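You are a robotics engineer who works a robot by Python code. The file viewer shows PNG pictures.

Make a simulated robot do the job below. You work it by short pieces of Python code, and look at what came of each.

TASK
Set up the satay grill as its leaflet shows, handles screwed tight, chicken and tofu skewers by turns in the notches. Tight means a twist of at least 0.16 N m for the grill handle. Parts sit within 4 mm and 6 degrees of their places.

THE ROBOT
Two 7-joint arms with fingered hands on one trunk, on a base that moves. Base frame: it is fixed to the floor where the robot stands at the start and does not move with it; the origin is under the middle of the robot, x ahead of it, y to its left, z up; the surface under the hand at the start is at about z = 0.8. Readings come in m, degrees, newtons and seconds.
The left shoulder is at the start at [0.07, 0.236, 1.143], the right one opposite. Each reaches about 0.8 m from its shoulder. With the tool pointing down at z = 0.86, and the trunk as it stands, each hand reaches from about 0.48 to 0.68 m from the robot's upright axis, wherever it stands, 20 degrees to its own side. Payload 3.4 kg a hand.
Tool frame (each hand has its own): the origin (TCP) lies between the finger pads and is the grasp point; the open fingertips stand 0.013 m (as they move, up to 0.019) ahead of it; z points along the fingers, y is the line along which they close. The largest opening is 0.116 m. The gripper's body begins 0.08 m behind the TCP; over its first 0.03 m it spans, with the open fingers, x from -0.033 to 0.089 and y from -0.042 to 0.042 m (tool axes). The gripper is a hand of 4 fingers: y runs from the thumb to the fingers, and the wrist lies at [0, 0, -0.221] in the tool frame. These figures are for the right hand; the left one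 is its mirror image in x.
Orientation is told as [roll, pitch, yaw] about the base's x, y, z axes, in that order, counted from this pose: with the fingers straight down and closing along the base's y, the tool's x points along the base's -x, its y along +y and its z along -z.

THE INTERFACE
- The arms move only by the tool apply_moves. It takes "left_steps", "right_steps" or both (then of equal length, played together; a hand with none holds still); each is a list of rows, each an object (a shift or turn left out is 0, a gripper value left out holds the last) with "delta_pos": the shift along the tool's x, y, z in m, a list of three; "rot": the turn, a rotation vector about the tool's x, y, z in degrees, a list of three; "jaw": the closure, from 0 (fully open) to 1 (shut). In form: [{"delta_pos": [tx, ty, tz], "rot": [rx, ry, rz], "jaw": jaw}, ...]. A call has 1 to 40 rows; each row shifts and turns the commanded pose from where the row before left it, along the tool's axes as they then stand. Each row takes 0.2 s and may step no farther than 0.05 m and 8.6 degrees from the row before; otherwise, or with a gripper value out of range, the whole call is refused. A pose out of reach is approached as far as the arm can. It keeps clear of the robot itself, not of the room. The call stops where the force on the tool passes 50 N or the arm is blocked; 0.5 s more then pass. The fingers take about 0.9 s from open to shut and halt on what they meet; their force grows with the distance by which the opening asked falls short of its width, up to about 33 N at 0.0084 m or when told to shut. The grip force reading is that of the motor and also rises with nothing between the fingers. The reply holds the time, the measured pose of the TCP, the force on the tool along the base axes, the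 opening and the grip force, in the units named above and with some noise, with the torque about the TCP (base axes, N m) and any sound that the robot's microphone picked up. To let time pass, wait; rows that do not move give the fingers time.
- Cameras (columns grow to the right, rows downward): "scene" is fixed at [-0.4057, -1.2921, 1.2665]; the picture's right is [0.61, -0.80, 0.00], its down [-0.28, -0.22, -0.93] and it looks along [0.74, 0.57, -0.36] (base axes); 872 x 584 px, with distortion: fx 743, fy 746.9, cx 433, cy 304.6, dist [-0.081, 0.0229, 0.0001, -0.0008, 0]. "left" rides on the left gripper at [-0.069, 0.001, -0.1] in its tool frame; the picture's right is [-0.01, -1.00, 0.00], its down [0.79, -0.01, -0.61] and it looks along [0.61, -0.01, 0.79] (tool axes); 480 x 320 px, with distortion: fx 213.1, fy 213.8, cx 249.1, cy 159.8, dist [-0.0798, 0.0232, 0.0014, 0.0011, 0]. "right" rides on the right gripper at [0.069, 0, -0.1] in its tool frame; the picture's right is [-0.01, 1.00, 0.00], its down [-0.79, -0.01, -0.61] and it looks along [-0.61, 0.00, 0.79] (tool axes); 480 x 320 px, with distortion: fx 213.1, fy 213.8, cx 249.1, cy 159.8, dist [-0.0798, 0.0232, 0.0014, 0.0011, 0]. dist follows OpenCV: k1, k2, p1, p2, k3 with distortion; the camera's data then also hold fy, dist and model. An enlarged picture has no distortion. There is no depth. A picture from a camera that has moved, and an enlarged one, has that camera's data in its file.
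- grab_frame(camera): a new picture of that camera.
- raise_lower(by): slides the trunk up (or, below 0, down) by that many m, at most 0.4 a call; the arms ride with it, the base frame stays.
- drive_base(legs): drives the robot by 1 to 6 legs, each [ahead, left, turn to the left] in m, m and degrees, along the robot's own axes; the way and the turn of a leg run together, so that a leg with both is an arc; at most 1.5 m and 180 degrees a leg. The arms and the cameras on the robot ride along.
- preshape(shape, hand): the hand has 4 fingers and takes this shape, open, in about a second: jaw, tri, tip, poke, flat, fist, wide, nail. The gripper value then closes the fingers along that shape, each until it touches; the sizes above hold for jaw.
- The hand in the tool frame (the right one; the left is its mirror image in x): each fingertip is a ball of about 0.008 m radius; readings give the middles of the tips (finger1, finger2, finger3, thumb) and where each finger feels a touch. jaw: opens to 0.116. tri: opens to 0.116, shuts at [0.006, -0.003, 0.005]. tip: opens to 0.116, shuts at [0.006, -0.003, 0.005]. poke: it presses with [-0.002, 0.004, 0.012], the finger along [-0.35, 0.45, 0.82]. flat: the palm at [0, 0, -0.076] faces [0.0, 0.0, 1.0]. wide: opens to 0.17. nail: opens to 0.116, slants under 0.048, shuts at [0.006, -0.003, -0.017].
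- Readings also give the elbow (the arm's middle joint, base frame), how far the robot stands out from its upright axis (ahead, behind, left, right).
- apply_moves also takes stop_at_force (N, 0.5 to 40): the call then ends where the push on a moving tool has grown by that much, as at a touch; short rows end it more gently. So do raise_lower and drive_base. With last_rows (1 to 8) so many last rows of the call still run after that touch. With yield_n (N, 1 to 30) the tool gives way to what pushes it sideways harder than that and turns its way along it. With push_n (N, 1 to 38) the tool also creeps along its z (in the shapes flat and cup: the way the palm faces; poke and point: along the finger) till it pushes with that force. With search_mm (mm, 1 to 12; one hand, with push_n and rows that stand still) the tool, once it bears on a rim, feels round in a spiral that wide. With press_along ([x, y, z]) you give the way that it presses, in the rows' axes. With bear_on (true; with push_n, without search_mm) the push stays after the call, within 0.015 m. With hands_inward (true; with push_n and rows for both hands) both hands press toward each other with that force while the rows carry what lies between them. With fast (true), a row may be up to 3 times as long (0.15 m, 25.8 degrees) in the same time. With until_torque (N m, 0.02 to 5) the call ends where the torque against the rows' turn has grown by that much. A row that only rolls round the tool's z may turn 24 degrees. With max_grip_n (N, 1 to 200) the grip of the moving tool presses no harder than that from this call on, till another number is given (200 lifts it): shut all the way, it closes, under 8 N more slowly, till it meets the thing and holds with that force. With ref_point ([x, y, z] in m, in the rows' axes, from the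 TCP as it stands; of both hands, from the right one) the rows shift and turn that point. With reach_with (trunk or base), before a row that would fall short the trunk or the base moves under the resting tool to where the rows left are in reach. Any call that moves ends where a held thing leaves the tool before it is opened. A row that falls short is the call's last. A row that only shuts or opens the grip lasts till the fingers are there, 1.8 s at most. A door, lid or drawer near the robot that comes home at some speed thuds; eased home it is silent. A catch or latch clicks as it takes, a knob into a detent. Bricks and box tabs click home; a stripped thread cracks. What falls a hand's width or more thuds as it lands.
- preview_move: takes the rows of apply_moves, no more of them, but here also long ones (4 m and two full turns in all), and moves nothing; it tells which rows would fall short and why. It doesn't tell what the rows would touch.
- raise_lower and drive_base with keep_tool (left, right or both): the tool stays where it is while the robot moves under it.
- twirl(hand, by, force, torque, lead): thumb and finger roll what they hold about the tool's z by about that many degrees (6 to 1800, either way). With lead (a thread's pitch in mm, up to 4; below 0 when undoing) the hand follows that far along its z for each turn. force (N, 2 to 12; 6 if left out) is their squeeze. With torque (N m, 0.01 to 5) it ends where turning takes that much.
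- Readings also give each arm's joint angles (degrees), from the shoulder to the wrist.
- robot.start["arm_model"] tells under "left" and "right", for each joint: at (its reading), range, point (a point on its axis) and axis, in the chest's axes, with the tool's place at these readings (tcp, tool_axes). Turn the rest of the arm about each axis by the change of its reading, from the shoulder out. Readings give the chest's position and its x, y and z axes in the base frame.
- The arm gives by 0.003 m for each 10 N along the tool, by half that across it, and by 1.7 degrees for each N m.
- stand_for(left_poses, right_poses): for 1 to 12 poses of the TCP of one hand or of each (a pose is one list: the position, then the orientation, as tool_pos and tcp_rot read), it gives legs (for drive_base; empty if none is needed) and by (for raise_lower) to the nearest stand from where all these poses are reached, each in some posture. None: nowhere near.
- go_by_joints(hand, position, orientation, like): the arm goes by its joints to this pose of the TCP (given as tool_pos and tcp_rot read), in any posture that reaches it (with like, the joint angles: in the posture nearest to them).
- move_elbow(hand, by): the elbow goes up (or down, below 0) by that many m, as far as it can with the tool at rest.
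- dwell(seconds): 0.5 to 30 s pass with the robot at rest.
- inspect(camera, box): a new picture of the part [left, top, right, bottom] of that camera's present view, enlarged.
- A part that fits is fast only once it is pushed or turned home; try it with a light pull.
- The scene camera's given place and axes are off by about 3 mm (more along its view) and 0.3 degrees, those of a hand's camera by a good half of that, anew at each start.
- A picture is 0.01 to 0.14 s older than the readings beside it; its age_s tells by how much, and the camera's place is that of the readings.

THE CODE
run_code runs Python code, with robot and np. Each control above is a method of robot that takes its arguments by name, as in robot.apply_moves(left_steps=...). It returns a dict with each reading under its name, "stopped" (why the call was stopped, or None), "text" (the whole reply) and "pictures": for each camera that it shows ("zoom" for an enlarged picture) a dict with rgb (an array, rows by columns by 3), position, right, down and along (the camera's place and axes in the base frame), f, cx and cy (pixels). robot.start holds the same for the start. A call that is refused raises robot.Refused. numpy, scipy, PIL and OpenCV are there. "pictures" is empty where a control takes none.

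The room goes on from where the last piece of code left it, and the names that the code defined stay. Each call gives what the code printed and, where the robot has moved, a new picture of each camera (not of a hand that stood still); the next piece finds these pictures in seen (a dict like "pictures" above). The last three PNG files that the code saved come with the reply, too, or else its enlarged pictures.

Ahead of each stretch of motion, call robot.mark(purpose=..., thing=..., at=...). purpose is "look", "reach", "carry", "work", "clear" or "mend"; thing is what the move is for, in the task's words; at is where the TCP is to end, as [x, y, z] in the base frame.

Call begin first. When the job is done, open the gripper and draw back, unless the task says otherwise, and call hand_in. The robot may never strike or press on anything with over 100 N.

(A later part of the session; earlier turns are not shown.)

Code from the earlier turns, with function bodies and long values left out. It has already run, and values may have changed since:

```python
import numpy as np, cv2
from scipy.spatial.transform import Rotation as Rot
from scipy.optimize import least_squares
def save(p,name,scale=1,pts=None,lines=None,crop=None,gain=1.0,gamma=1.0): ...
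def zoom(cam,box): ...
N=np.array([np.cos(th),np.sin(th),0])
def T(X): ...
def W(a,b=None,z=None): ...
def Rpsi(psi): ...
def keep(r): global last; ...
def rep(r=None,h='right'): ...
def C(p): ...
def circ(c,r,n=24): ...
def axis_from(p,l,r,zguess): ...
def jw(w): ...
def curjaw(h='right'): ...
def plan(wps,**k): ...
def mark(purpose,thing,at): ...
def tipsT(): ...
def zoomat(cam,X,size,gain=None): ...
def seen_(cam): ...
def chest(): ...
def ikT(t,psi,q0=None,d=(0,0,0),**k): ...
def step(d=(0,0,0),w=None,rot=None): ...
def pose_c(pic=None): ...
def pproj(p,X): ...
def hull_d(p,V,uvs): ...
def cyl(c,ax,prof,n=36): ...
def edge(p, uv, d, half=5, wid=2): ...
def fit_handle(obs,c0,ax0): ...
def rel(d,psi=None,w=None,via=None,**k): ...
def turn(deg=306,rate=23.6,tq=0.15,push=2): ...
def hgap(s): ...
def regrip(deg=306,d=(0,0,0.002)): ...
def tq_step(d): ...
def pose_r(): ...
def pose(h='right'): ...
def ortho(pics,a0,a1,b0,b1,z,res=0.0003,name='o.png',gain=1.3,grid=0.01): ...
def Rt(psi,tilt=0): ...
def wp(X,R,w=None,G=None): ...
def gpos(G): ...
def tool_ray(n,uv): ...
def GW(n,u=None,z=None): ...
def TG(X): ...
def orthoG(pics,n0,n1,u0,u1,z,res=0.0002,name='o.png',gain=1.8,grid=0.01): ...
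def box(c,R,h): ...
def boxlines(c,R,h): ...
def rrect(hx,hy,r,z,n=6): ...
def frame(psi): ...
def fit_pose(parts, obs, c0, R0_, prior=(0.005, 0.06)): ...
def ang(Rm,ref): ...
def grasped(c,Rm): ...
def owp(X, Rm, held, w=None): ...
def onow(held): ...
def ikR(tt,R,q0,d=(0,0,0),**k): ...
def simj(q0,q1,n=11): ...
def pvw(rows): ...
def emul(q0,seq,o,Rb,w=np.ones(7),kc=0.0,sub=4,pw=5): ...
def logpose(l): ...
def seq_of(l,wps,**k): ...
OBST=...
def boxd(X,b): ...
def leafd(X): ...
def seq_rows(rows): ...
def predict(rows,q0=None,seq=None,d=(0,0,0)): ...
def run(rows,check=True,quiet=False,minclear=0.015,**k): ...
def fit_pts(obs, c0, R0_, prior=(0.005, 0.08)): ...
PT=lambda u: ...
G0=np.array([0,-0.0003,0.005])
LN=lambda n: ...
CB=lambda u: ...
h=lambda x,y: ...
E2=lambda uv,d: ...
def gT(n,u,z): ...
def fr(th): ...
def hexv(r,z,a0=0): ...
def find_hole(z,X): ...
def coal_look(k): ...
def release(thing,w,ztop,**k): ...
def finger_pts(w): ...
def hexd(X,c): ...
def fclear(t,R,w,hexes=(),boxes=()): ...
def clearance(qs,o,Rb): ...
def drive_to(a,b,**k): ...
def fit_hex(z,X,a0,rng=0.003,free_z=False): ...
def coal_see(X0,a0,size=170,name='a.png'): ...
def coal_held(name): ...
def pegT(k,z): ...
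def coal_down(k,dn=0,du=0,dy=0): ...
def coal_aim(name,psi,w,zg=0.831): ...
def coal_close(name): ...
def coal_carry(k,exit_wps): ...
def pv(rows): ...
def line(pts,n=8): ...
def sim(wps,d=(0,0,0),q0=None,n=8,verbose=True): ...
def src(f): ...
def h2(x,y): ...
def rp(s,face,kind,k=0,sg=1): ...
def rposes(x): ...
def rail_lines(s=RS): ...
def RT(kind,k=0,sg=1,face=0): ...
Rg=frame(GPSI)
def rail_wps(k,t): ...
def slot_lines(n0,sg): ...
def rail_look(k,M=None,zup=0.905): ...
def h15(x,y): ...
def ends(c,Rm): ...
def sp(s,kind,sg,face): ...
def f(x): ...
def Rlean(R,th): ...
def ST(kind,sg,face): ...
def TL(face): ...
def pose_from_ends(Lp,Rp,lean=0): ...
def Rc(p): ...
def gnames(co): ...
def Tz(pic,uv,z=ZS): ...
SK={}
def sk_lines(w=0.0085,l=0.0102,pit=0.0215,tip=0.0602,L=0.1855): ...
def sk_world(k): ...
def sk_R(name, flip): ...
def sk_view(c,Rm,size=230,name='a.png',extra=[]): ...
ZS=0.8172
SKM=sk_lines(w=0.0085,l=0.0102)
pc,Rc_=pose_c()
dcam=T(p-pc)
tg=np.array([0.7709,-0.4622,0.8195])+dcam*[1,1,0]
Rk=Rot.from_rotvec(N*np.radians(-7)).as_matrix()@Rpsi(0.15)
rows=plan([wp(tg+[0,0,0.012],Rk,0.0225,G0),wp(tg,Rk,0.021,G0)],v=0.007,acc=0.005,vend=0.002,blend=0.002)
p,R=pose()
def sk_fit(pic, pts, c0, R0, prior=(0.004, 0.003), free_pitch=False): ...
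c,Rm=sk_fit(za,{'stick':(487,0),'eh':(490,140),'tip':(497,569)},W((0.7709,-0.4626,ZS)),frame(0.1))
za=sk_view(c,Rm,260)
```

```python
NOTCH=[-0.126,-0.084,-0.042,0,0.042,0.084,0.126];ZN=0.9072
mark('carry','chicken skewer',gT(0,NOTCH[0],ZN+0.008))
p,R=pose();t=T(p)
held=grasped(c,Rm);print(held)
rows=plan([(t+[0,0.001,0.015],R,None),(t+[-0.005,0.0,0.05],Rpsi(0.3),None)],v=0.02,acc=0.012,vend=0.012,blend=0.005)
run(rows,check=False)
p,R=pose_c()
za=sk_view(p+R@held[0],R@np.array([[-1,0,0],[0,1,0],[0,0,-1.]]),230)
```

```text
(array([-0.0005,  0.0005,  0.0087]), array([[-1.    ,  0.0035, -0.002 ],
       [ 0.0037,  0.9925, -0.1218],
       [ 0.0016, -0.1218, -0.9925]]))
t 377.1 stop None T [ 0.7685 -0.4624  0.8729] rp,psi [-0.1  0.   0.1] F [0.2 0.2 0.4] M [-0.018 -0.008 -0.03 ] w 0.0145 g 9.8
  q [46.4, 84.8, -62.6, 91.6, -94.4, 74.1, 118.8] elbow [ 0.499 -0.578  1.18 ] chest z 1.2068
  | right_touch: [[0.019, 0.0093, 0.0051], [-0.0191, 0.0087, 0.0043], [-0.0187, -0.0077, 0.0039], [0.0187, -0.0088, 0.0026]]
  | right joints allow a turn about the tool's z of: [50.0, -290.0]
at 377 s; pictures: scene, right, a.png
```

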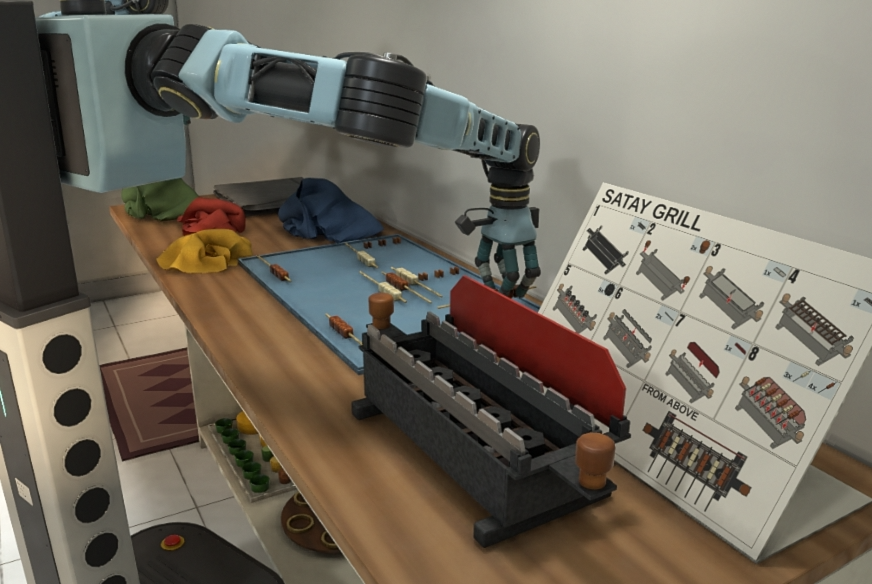

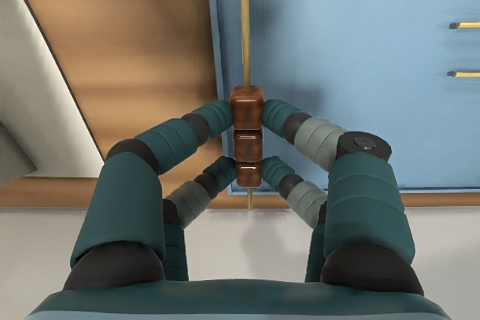

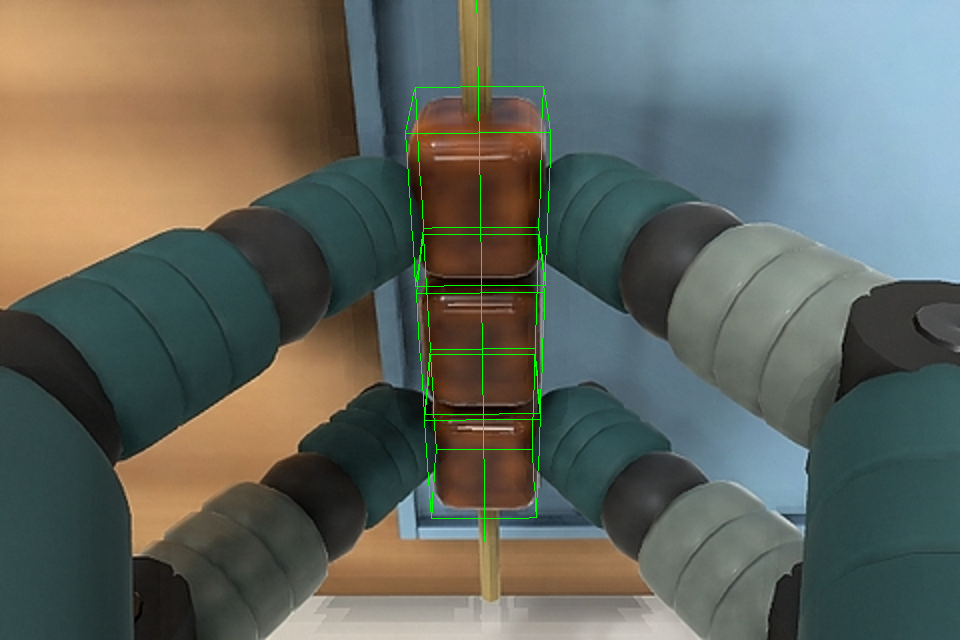

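```python
RH0=np.array([[-1,0,0],[0,1,0],[0,0,-1.]]);RH1=np.array([[1,0,0],[0,-1,0],[0,0,-1.]])
p,R=pose_c()
c,Rm=sk_fit(za,{'stick':(476,0),'eh':(477,116),'tip':(490,601)},p+R@held[0],R@RH0)
held=grasped(c,Rm);print(held[0])
def sk_pose_now():
    c,Rm=onow(held);print('centre',(TG(c)*1000).round(1),'rot',np.degrees(Rot.from_matrix(Rg.T@Rm).as_rotvec()).round(1));return c,Rm
def notch_lines(k):
    L=[]
    for n0 in (-0.0433,0.0433):
        for f_ in (-1,1):
            L.append(np.array([GW(n0+f_*0.00185,NOTCH[k]+u_,z_) for u_,z_ in [(-0.02,0.9154),(-0.0067,0.9154),(-0.0026,0.9054),(0.0026,0.9054),(0.0067,0.9154),(0.02,0.9154)]]))
    return L
def sk_look(k,size=300):
    c,Rm=sk_pose_now()
    za=zoomat('right',c,size);zb=zoomat('scene',GW(-0.03,NOTCH[k],0.915),200)
    save(za,'a.png',2,lines=[c+SKM[0]@Rm.T]+notch_lines(k),gain=1.4);save(zb,'b.png',1.5,lines=[c+SKM[0]@Rm.T,GW(0,NOTCH[k],ZN)+SKM[0]@Rg.T],gain=1.4)
    return za,zb
rows=plan([owp((0.755,-0.475,0.93),Rg,held),owp((0.70,-0.53,0.99),Rg,held),owp(gT(0.03,-0.07,0.992),Rg,held),owp(gT(-0.001,NOTCH[0]+0.004,0.975),Rg,held),owp(gT(0,NOTCH[0],0.925),Rg,held)],blend=0.02)
for p_,R_ in seq_rows(rows): print(TG(p_+R_@held[0]).round(3),end=' ')
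run(rows)
za,zb=sk_look(0)
```

```text
res [-0.4  0.4 -0.  -0.1  0. ] centre [ 0.7678 -0.4609  0.8646] yaw 0.63 pitch 0.04 off from G0 [ 1.2  1.  -4. ]
[-0.0012  0.0007  0.009 ]
[0.251 0.267 0.864] [0.249 0.265 0.874] [0.243 0.26  0.899] [0.232 0.249 0.933] [0.212 0.229 0.957] [0.19  0.208 0.98 ] [0.17  0.179 0.99 ] [0.152 0.146 0.99 ] [0.133 0.112 0.99 ] [0.114 0.079 0.99 ] [0.096 0.046 0.991] [0.077 0.012 0.991] [ 0.059 -0.021  0.991] [ 0.04  -0.055  0.991] [ 0.021 -0.087  0.986] [ 0.004 -0.116  0.973] [ 0.001 -0.124  0.95 ] [ 0.001 -0.126  0.932] [ 0.001 -0.127  0.924] pred q [72, 119, -104, 52, -64, 73, 40] elbow [ 0.348 -0.617  1.235] err 0.0 clear {'shield': (0.069, 'palm'), 'rails': (0.087, 'palm'), 'hR': (0.092, 'palm')}
t 381.3 stop None T [ 0.5196 -0.859   0.9342] rp,psi [0.2 0.1 0.2] F [ 0.6 -0.2 -0.6] M [-0.004  0.009  0.03 ] w 0.0149 g 10.3
  q [72.0, 120.1, -104.0, 53.6, -64.2, 72.4, 40.7] elbow [ 0.344 -0.619  1.237] chest z 1.2076
  | right_touch: [[0.0176, 0.0084, 0.0039], [-0.018, 0.009, 0.0042], [-0.0181, -0.008, 0.0041], [0.0183, -0.0086, 0.0047]]
  | right joints allow a turn about the tool's z of: [140.0, -210.0]
centre [  -2.5 -126.1  925.3] rot [0.1 0.  0.1]
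at 381 s; pictures: scene, right, a.png, b.png
```

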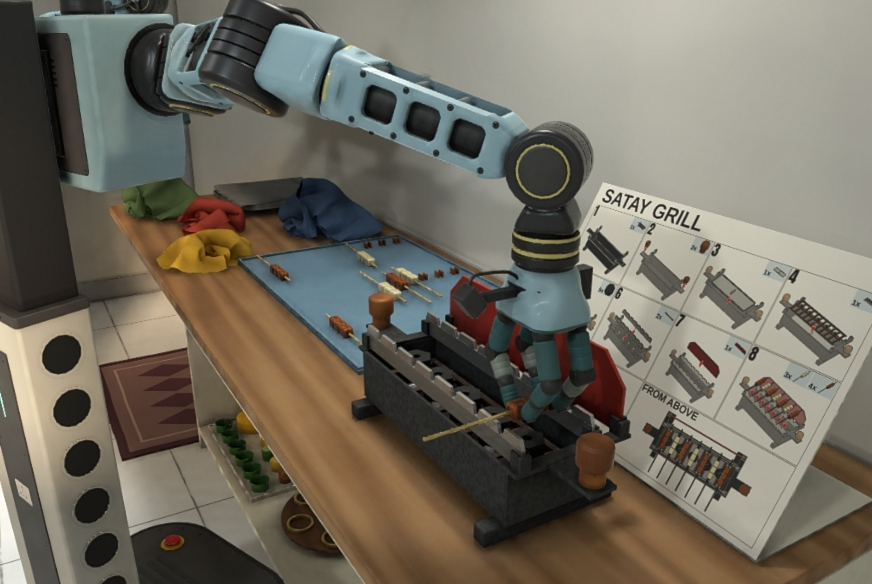

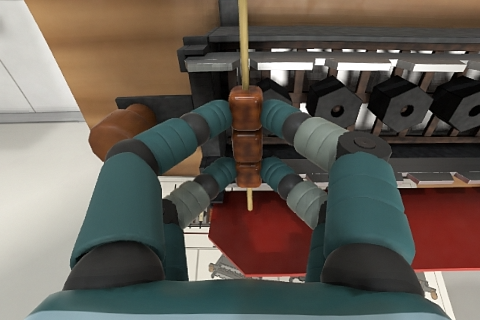

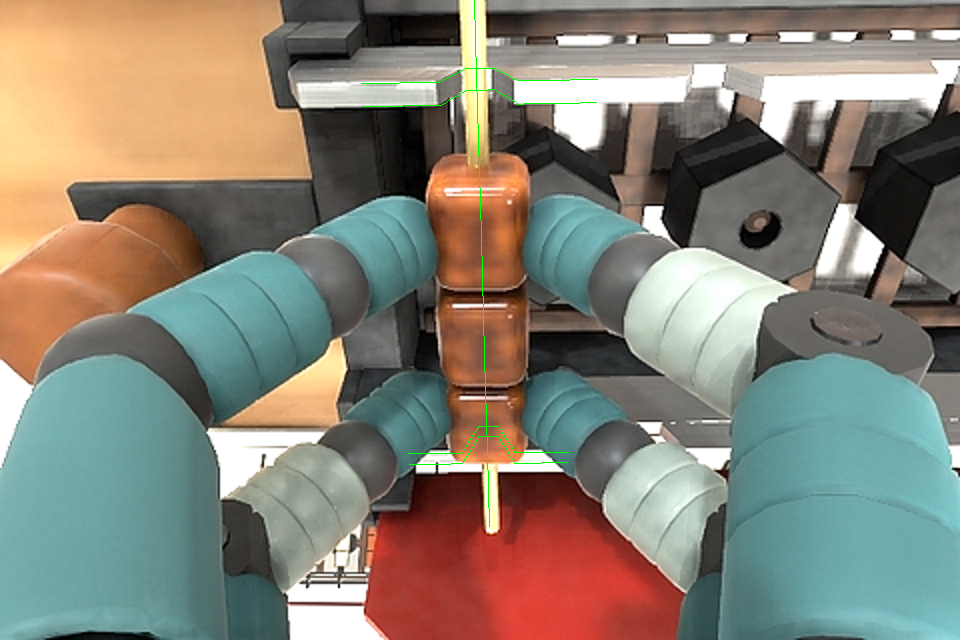

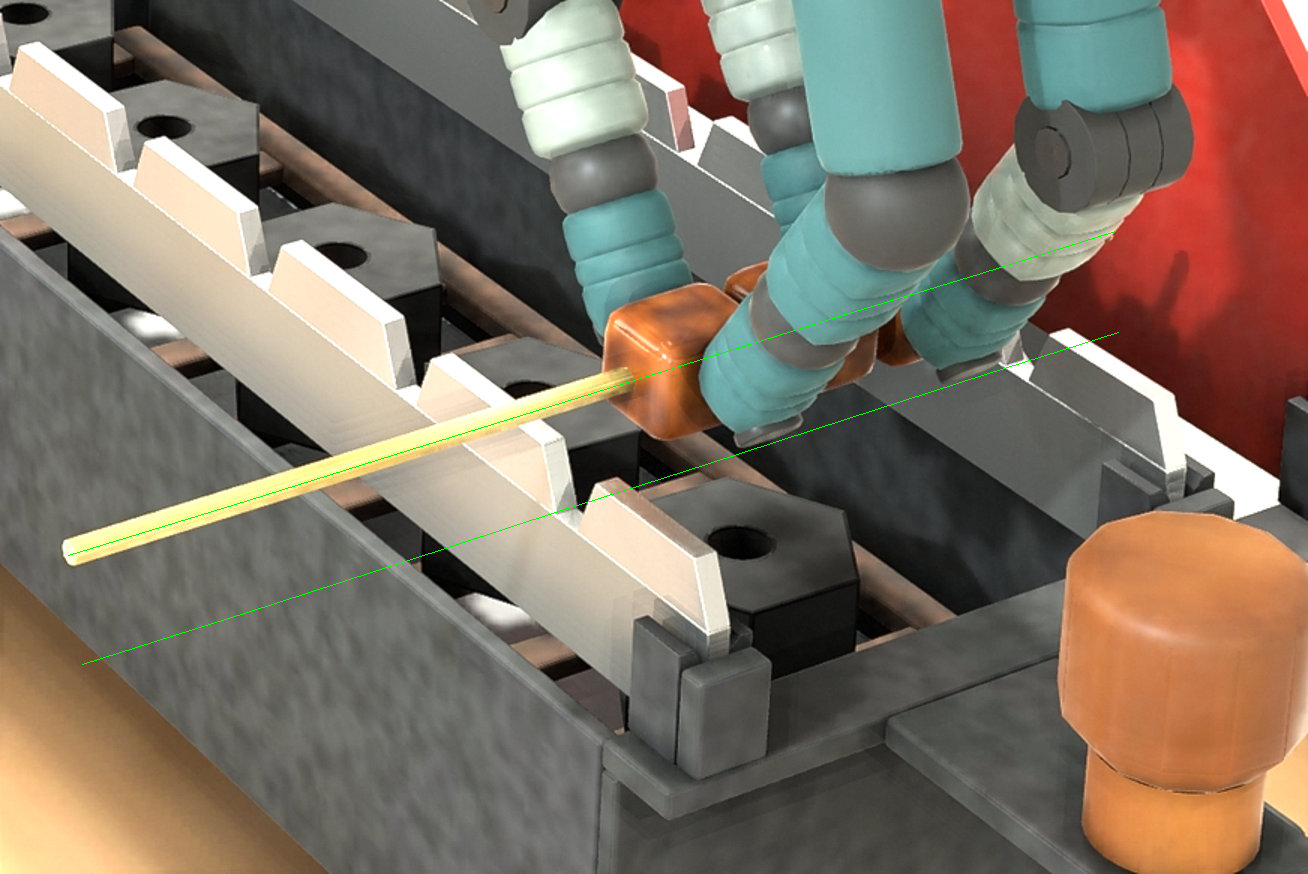

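```python
def sk_down(k,dn=0,du=0,f=1.5):
    tg=lambda z:gT(dn,NOTCH[k]+du,z)
    rows=plan([owp(tg(0.917),Rg,held),owp(tg(0.9055),Rg,held)],v=0.004,acc=0.003,vend=0.001,blend=0.002)
    run(rows,check=False,stop_at_force=f,quiet=True)
sk_down(0,dn=-0.0005)
za,zb=sk_look(0)
```

```text
centre [  -1.3 -126.9  905.6] rot [0.  0.1 0.1]
at 383 s; pictures: scene, right, a.png, b.png
```

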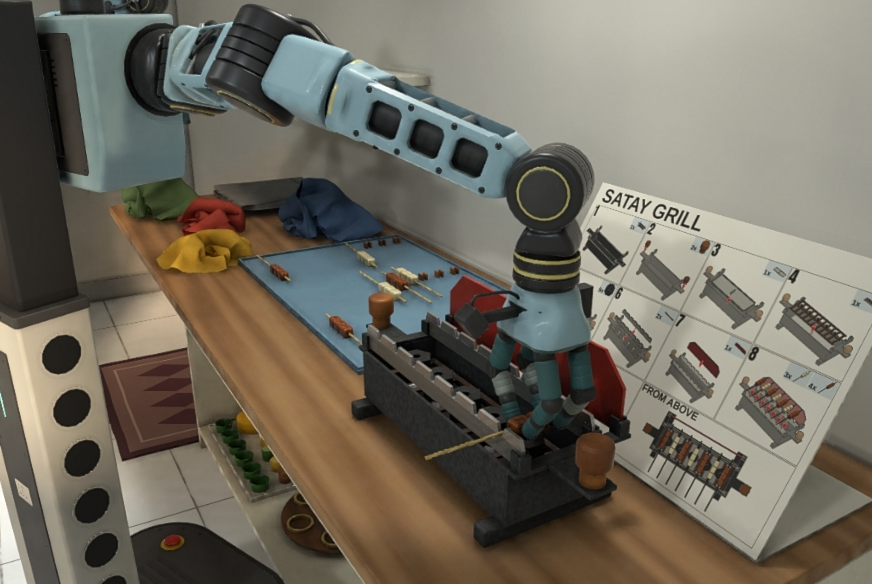

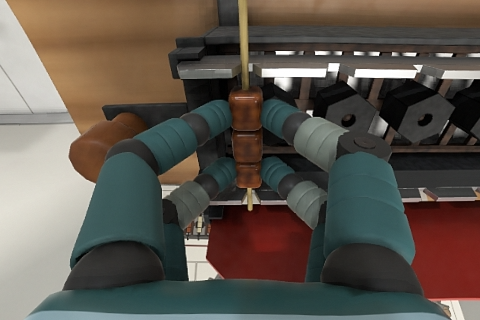

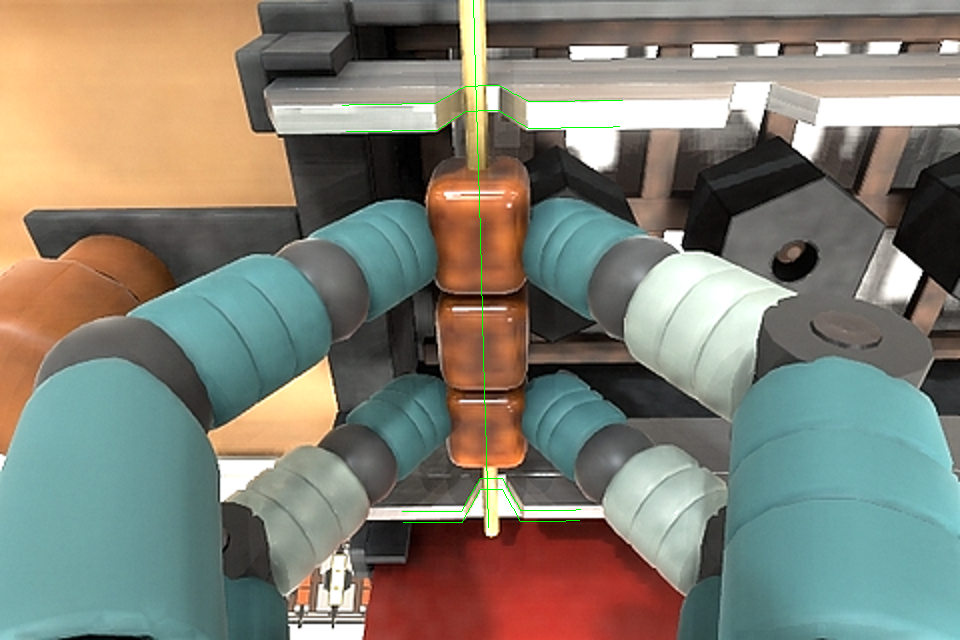

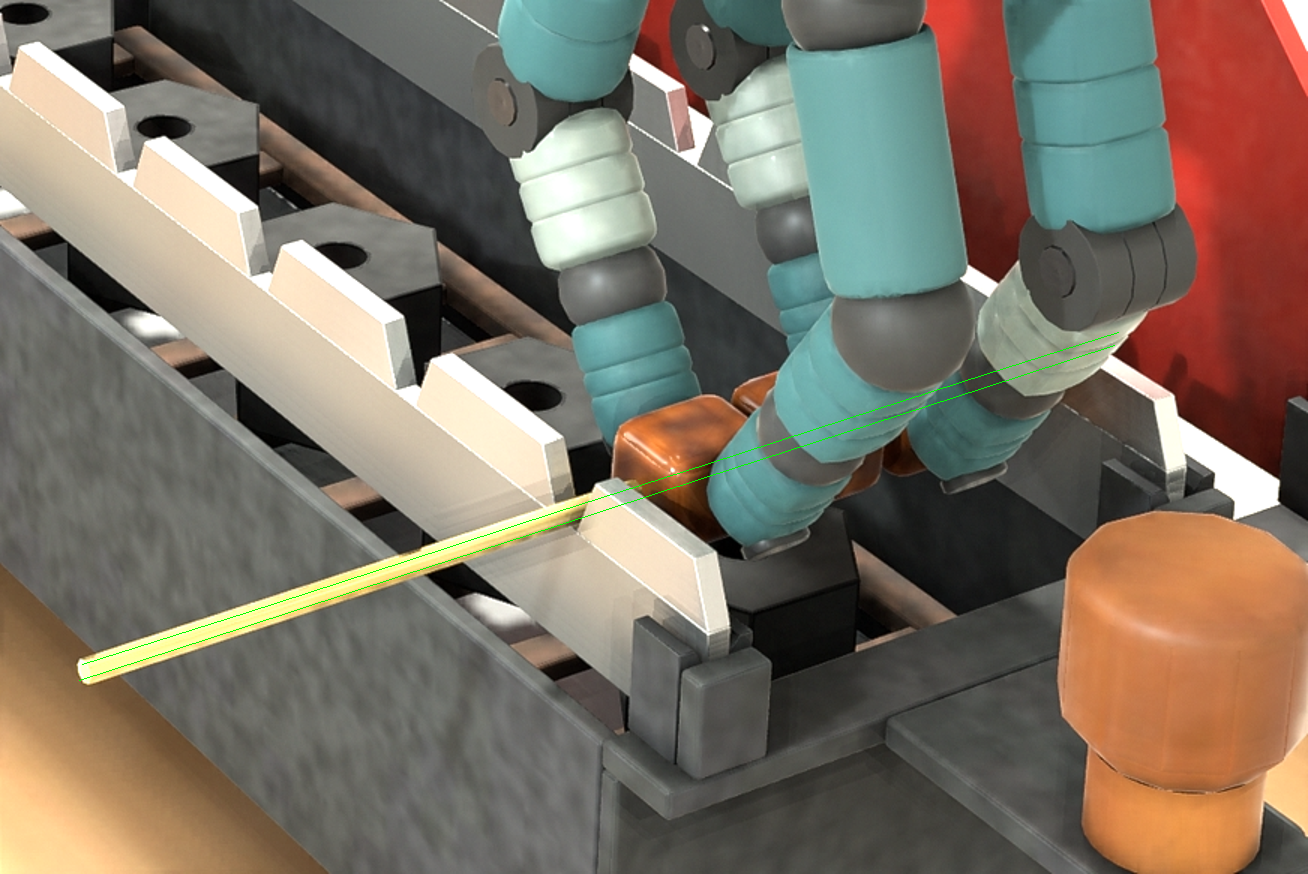

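```python
print(last['right_force'] if 'right_force' in last else [k for k in last if 'force' in k])
def sk_release(thing,k,w=0.021,du=0.0):
    t=T(pose()[0]); mark('clear',thing,(t[0],t[1],0.945))
    run([dict(step((0,du,0)),jaw=jw(w)),{}]+rel((0,0,0.945-t[2]),v=0.02,acc=0.008,vend=0.012),check=False,quiet=True)
def sk_check(k):
    c=GW(0,NOTCH[k],ZN);za=zoomat('right',c,230);zb=zoomat('scene',GW(-0.03,NOTCH[k],0.91),200)
    L=[c+X@Rg.T for X in SKM];save(za,'a.png',2,lines=L+notch_lines(k),gain=1.4);save(zb,'b.png',1.5,lines=L,gain=1.3);return za,zb
sk_release('chicken skewer',0)
za,zb=sk_check(0)
```

```text
['left_contact_force', 'left_gripper_force', 'right_contact_force', 'right_gripper_force']
at 385 s; pictures: scene, right, a.png, b.png
```

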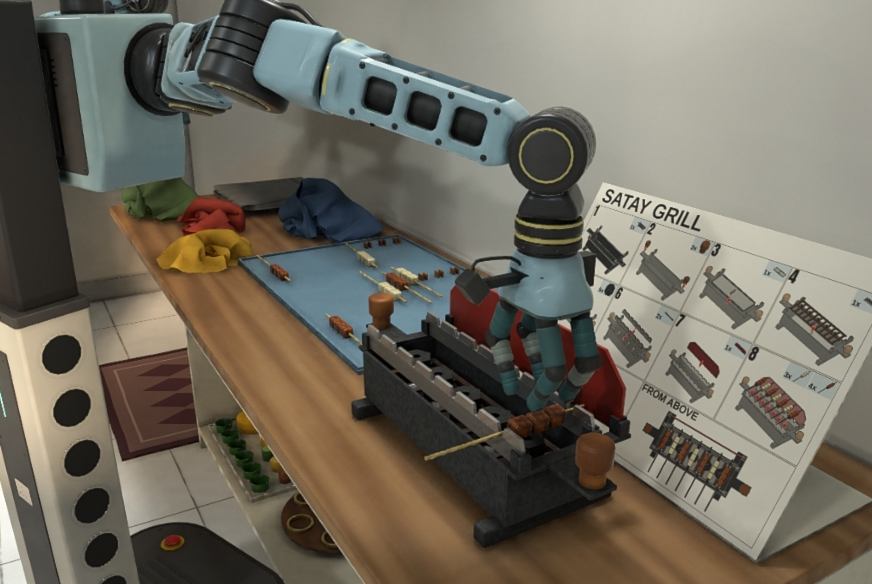

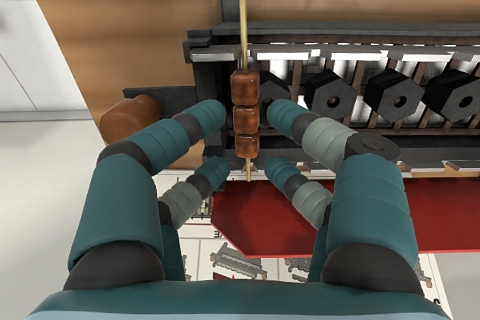

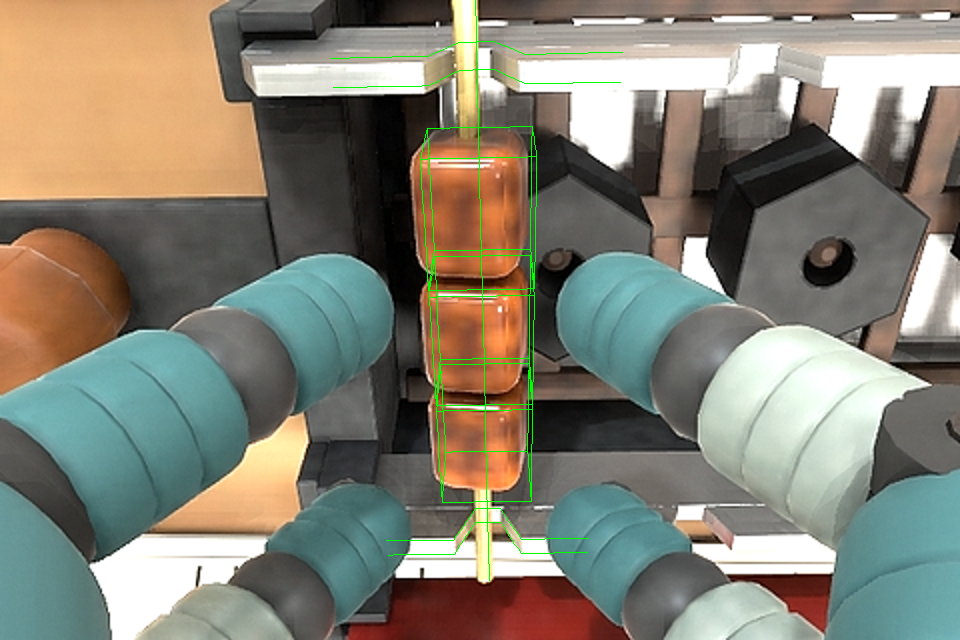

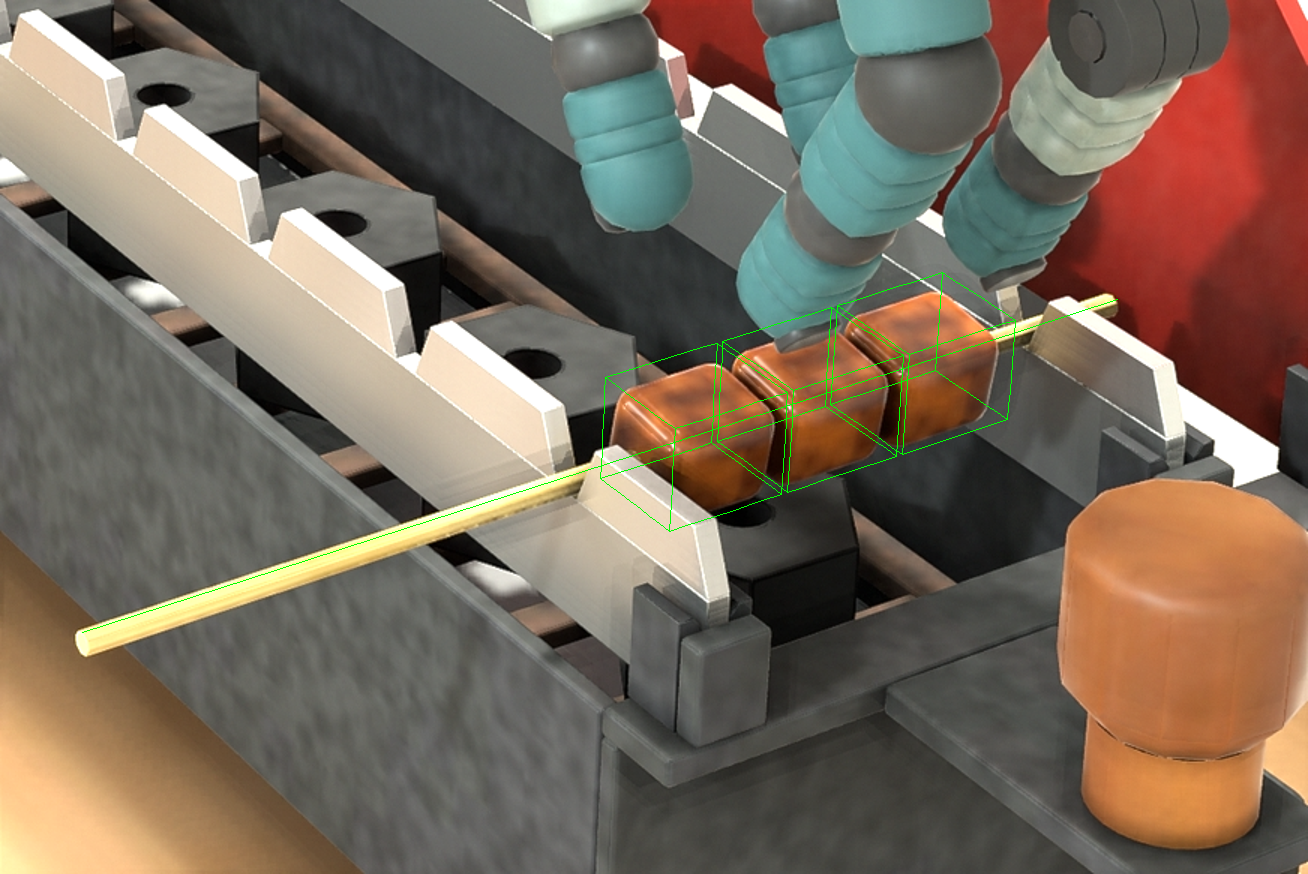

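```python
nm='tofu3';c_=SK[nm][0];ps=SK[nm][1]+180
mark('reach','tofu skewer',(c_[0],c_[1],0.824))
rows=plan([((0.525,-0.83,0.99),3,0.023),((0.64,-0.56,1.0),35,0.026),((0.705,-0.22,0.925),75,0.026),wp((c_[0],c_[1]-0.002,0.868),ps,0.026,G0),wp((c_[0],c_[1]-0.001,0.845),ps,0.026,G0)],blend=0.025)
run(rows)
za=zoom('right',[60,0,435,250]);save(za,'a.png',2,lines=sk_world(nm),gain=1.3)
```

```text
pred q [62, 23, -74, 77, -115, 88, 77] elbow [ 0.6   -0.333  1.094] err 0.0 clear {'shelf': (0.055, 'wrist'), 'brk': (0.079, 'wrist'), 'table': (0.08, 'palm')}
t 391.4 stop None T [ 0.7205 -0.0508  0.8484] rp,psi [-0.2  0.  85.8] F [-0.6 -0.   1.2] M [ 0.009  0.004 -0.02 ] w 0.0259 g 0.1
  q [61.7, 23.4, -72.9, 76.7, -116.5, 88.5, 76.4] elbow [ 0.599 -0.333  1.092] chest z 1.208
  | right joints allow a turn about the tool's z of: [100.0, -250.0]
at 391 s; pictures: scene, right, a.png
```

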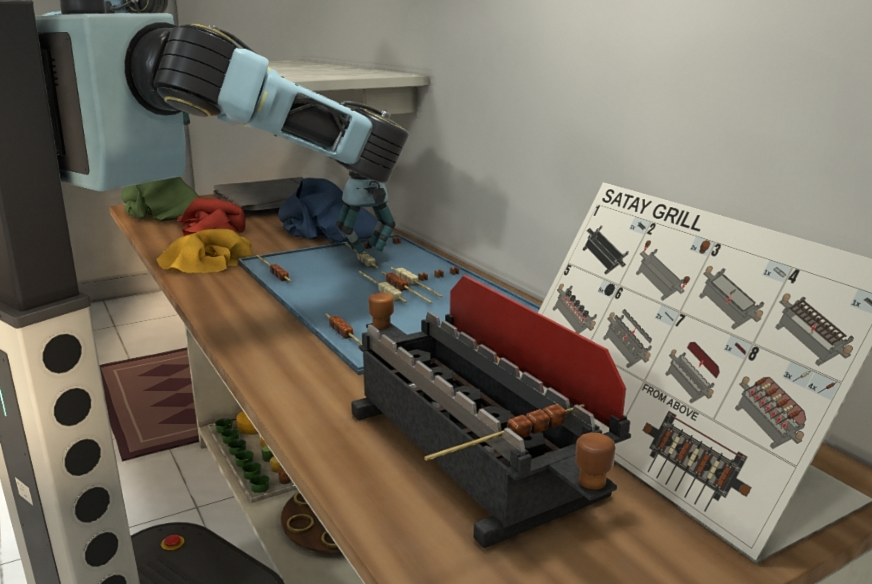

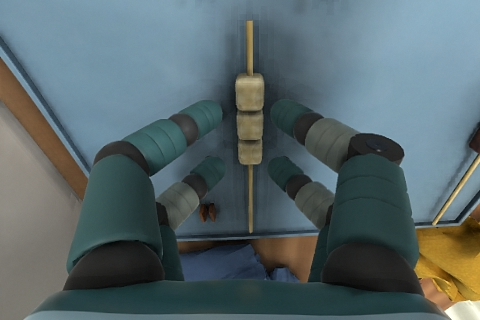

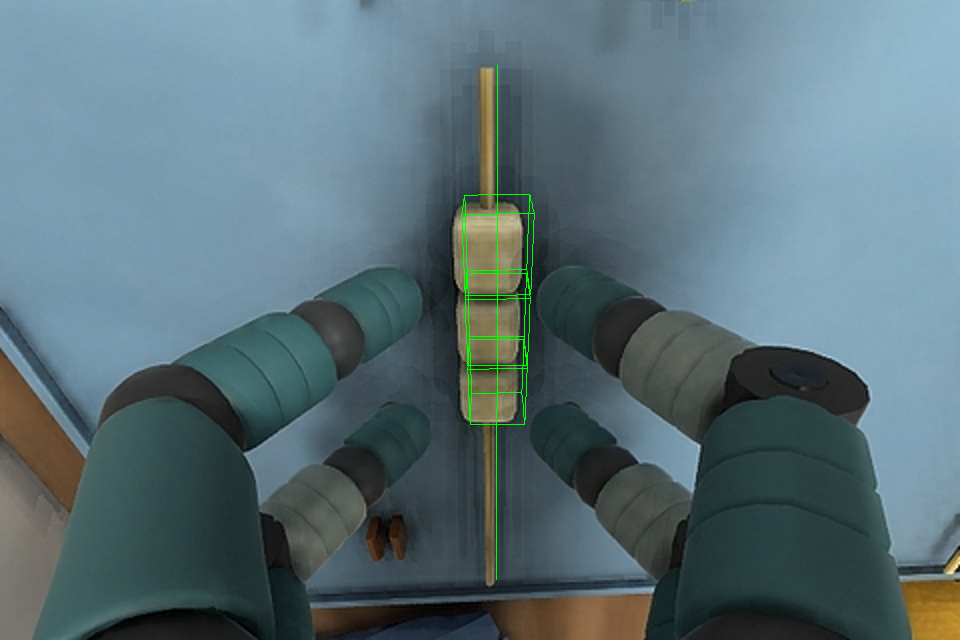

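```python
def sk_grip(c,Rm,flip,w=0.024,h=0.0022,G=None,dx=0.0,force=10,dl=0.0):
    pc,Rcm=pose_c();p,R=pose();dcam=T(p-pc);d=T(Rm[:,0]);yaw=np.degrees(np.arctan2(d[1],d[0]))
    # height: mean of the camera's estimate and the known height of the mat
    zc_=(T(c)[2]+dcam[2]+ZS)/2
    tg=np.r_[(T(c+Rm@[dx,dl,0])+dcam)[:2],zc_+h];ps=yaw+(180 if flip else 0)
    rows=plan([wp(tg+[0,0,0.013],ps,w,G0),wp(tg,ps,w,G0)],v=0.007,acc=0.005,vend=0.002,blend=0.002)
    run(rows,stop_at_force=2,quiet=True);p,R=pose();print('at',(T(p+R@G0)-tg).round(4),'stopped' if last['stopped'] else '')
    z0=zoom('right',[60,0,435,250]);save(z0,'b.png',2,gain=1.3)
    assert T(p+R@G0)[2]<tg[2]+0.002
    run([{'jaw':1.0},{'jaw':1.0}],check=False,max_grip_n=force,quiet=True)
    if last['right_gripper_force']<0.75*force: run([{'jaw':1.0},{}],check=False,quiet=True)
    rep();z=zoom('right',[60,0,435,250]);save(z,'a.png',2,gain=1.3);return z
c,Rm=sk_fit(za,{'tip':(488,68),'et':(488,209),'end':(490,585)},W(c_),frame(SK[nm][1]))
za=sk_grip(c,Rm,True)
```

```text
res [-0.1  0.4  0.2 -0.7 -0.   0.3] centre [ 0.7201 -0.0503  0.8183] yaw -94.30 pitch 0.02 off from G0 [ -0.9  -1.4 -25.7]
at [-0.0013 -0.0021  0.0003] 
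t 394.4 stop None T [ 0.7186 -0.0538  0.8249] rp,psi [-0.2  0.1 85.8] F [-0.9  0.3  0.4] M [ 0.013 -0.005  0.02 ] w 0.0151 g 9.9
  q [59.8, 23.1, -74.0, 74.9, -117.7, 85.7, 75.6] elbow [ 0.596 -0.333  1.081] chest z 1.208
  | right_touch: [[0.0179, 0.0097, 0.004], [-0.019, 0.0099, 0.0034], [-0.0185, -0.0065, 0.0035], [0.0193, -0.0083, 0.0042]]
  | right joints allow a turn about the tool's z of: [100.0, -250.0]
at 394 s; pictures: scene, right, b.png, a.png
```

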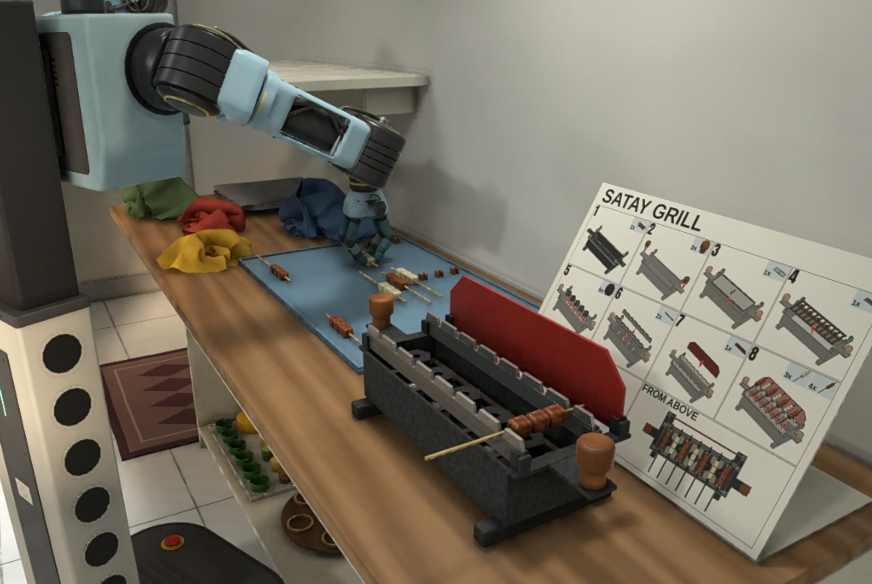

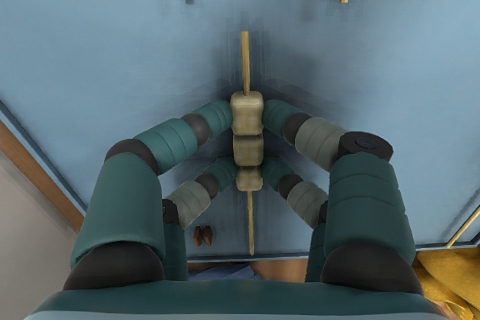

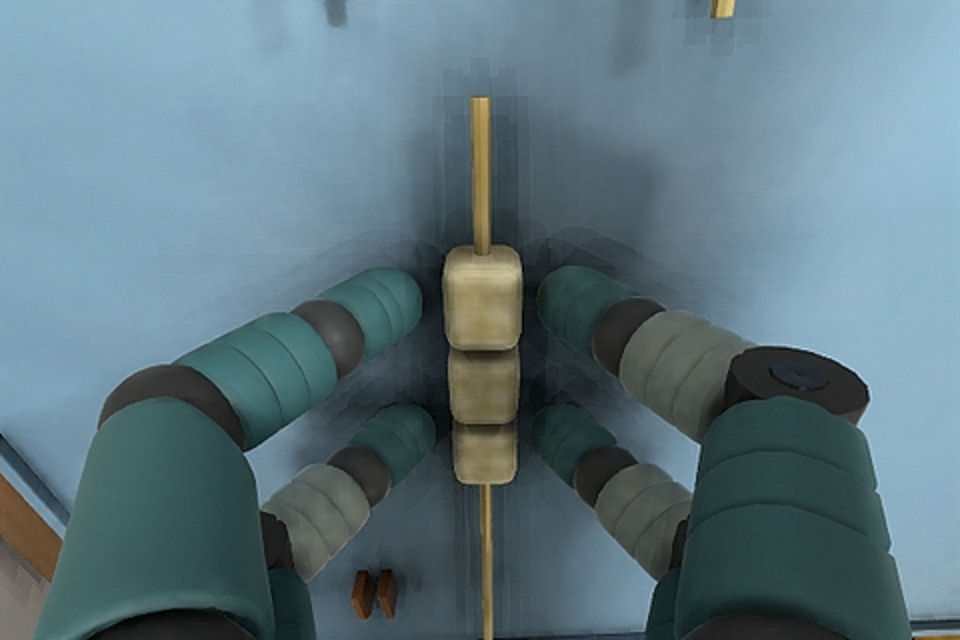

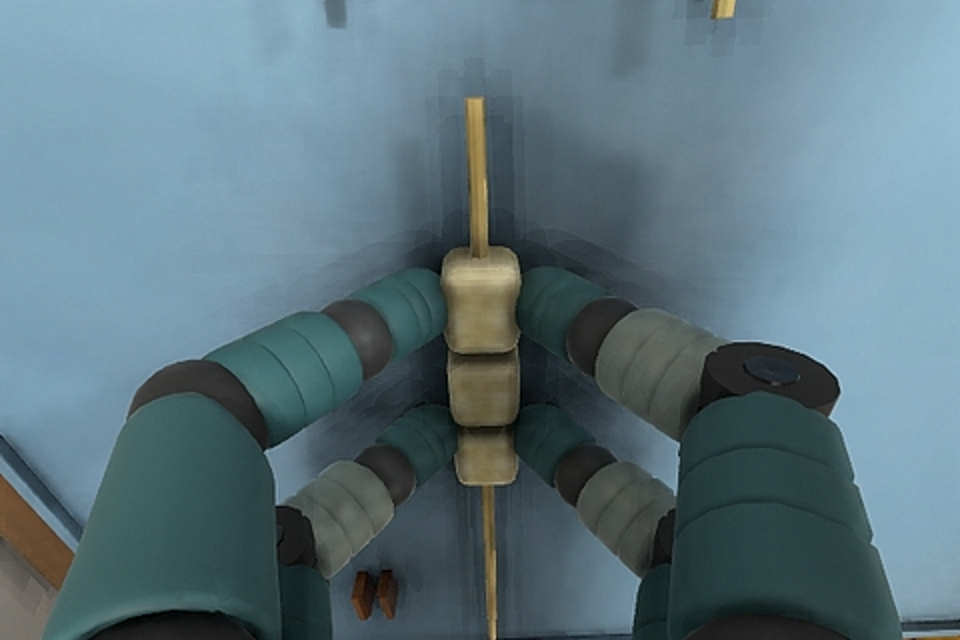

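```python
z2=zoom('right',[150,130,350,280]);save(z2,'c.png',2,gain=1.3)
p,R=pose_c()
c,Rm=sk_fit(za,{'tip':(475,98),'et':(480,258),'stick':(492,639)},p+R@[0,0.0007,0.0075],R@RH1,prior=(0.002,0.003))
held=grasped(c,Rm);print(held[0])
def sk_carry(thing,k,mid,zend=0.926):
    mark('carry',thing,gT(0,NOTCH[k],ZN+0.008))
    p,R=pose();t=T(p)
    rows=plan([(t+[0,0,0.03],R,None)]+mid+[owp(gT(0.03,NOTCH[k]+0.055,0.992),Rg,held),owp(gT(0.0,NOTCH[k]+0.004,0.975),Rg,held),owp(gT(0.001,NOTCH[k],zend),Rg,held)],blend=0.018)
    lo=9
    for p_,R_ in seq_rows(rows):
        X=T(p_+R_@held[0]+np.linspace(-0.125,0.06,12)[:,None]*(R_@held[1])[:,0]);lo=min(lo,min(boxd(X,OBST[o_]).min() for o_ in ('shield','hL','hR')),leafd(X).min())
    print('skewer clearance %.3f'%lo,len(rows));assert lo>0.012
    run(rows)
sk_carry('tofu skewer',1,[owp((0.712,-0.13,0.885),frame(-85),held),owp((0.69,-0.36,0.965),frame(-45),held),owp((0.645,-0.56,0.992),frame(-12),held)])
za,zb=sk_look(1)
```

```text
res [ 0.1  0.4  0.  -0.7 -0.1] centre [ 0.7191 -0.0513  0.8193] yaw -93.40 pitch 0.03 off from G0 [ 0.6  1.4 -0.6]
[-0.0015 -0.0007  0.0056]
skewer clearance 0.013 26
pred q [76, 127, -101, 70, -73, 72, -128] elbow [ 0.313 -0.613  1.239] err 0.0 clear {'shield': (0.048, 'cam'), 'table': (0.064, 'palm'), 'shelf': (0.066, 'wrist')}
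t 401.0 stop None T [ 0.5268 -0.8145  0.9284] rp,psi [  0.   -0.4 179.6] F [-1.2 -0.1 -0.2] M [ 0.048 -0.012 -0.03 ] w 0.0139 g 9.8
  q [75.0, 127.3, -101.0, 71.1, -73.5, 71.9, -126.9] elbow [ 0.314 -0.616  1.237] chest z 1.2068
  | right_touch: [[0.0179, 0.0084, 0.004], [-0.0191, 0.0092, 0.004], [-0.0181, -0.0079, 0.0043], [0.0185, -0.0081, 0.0042]]
  | right joints allow a turn about the tool's z of: [350.0, -40.0]
centre [  1.6 -82.4 923.1] rot [ 0.1  0.4 -0.2]
at 401 s; pictures: scene, right, c.png, a.png, b.png
```

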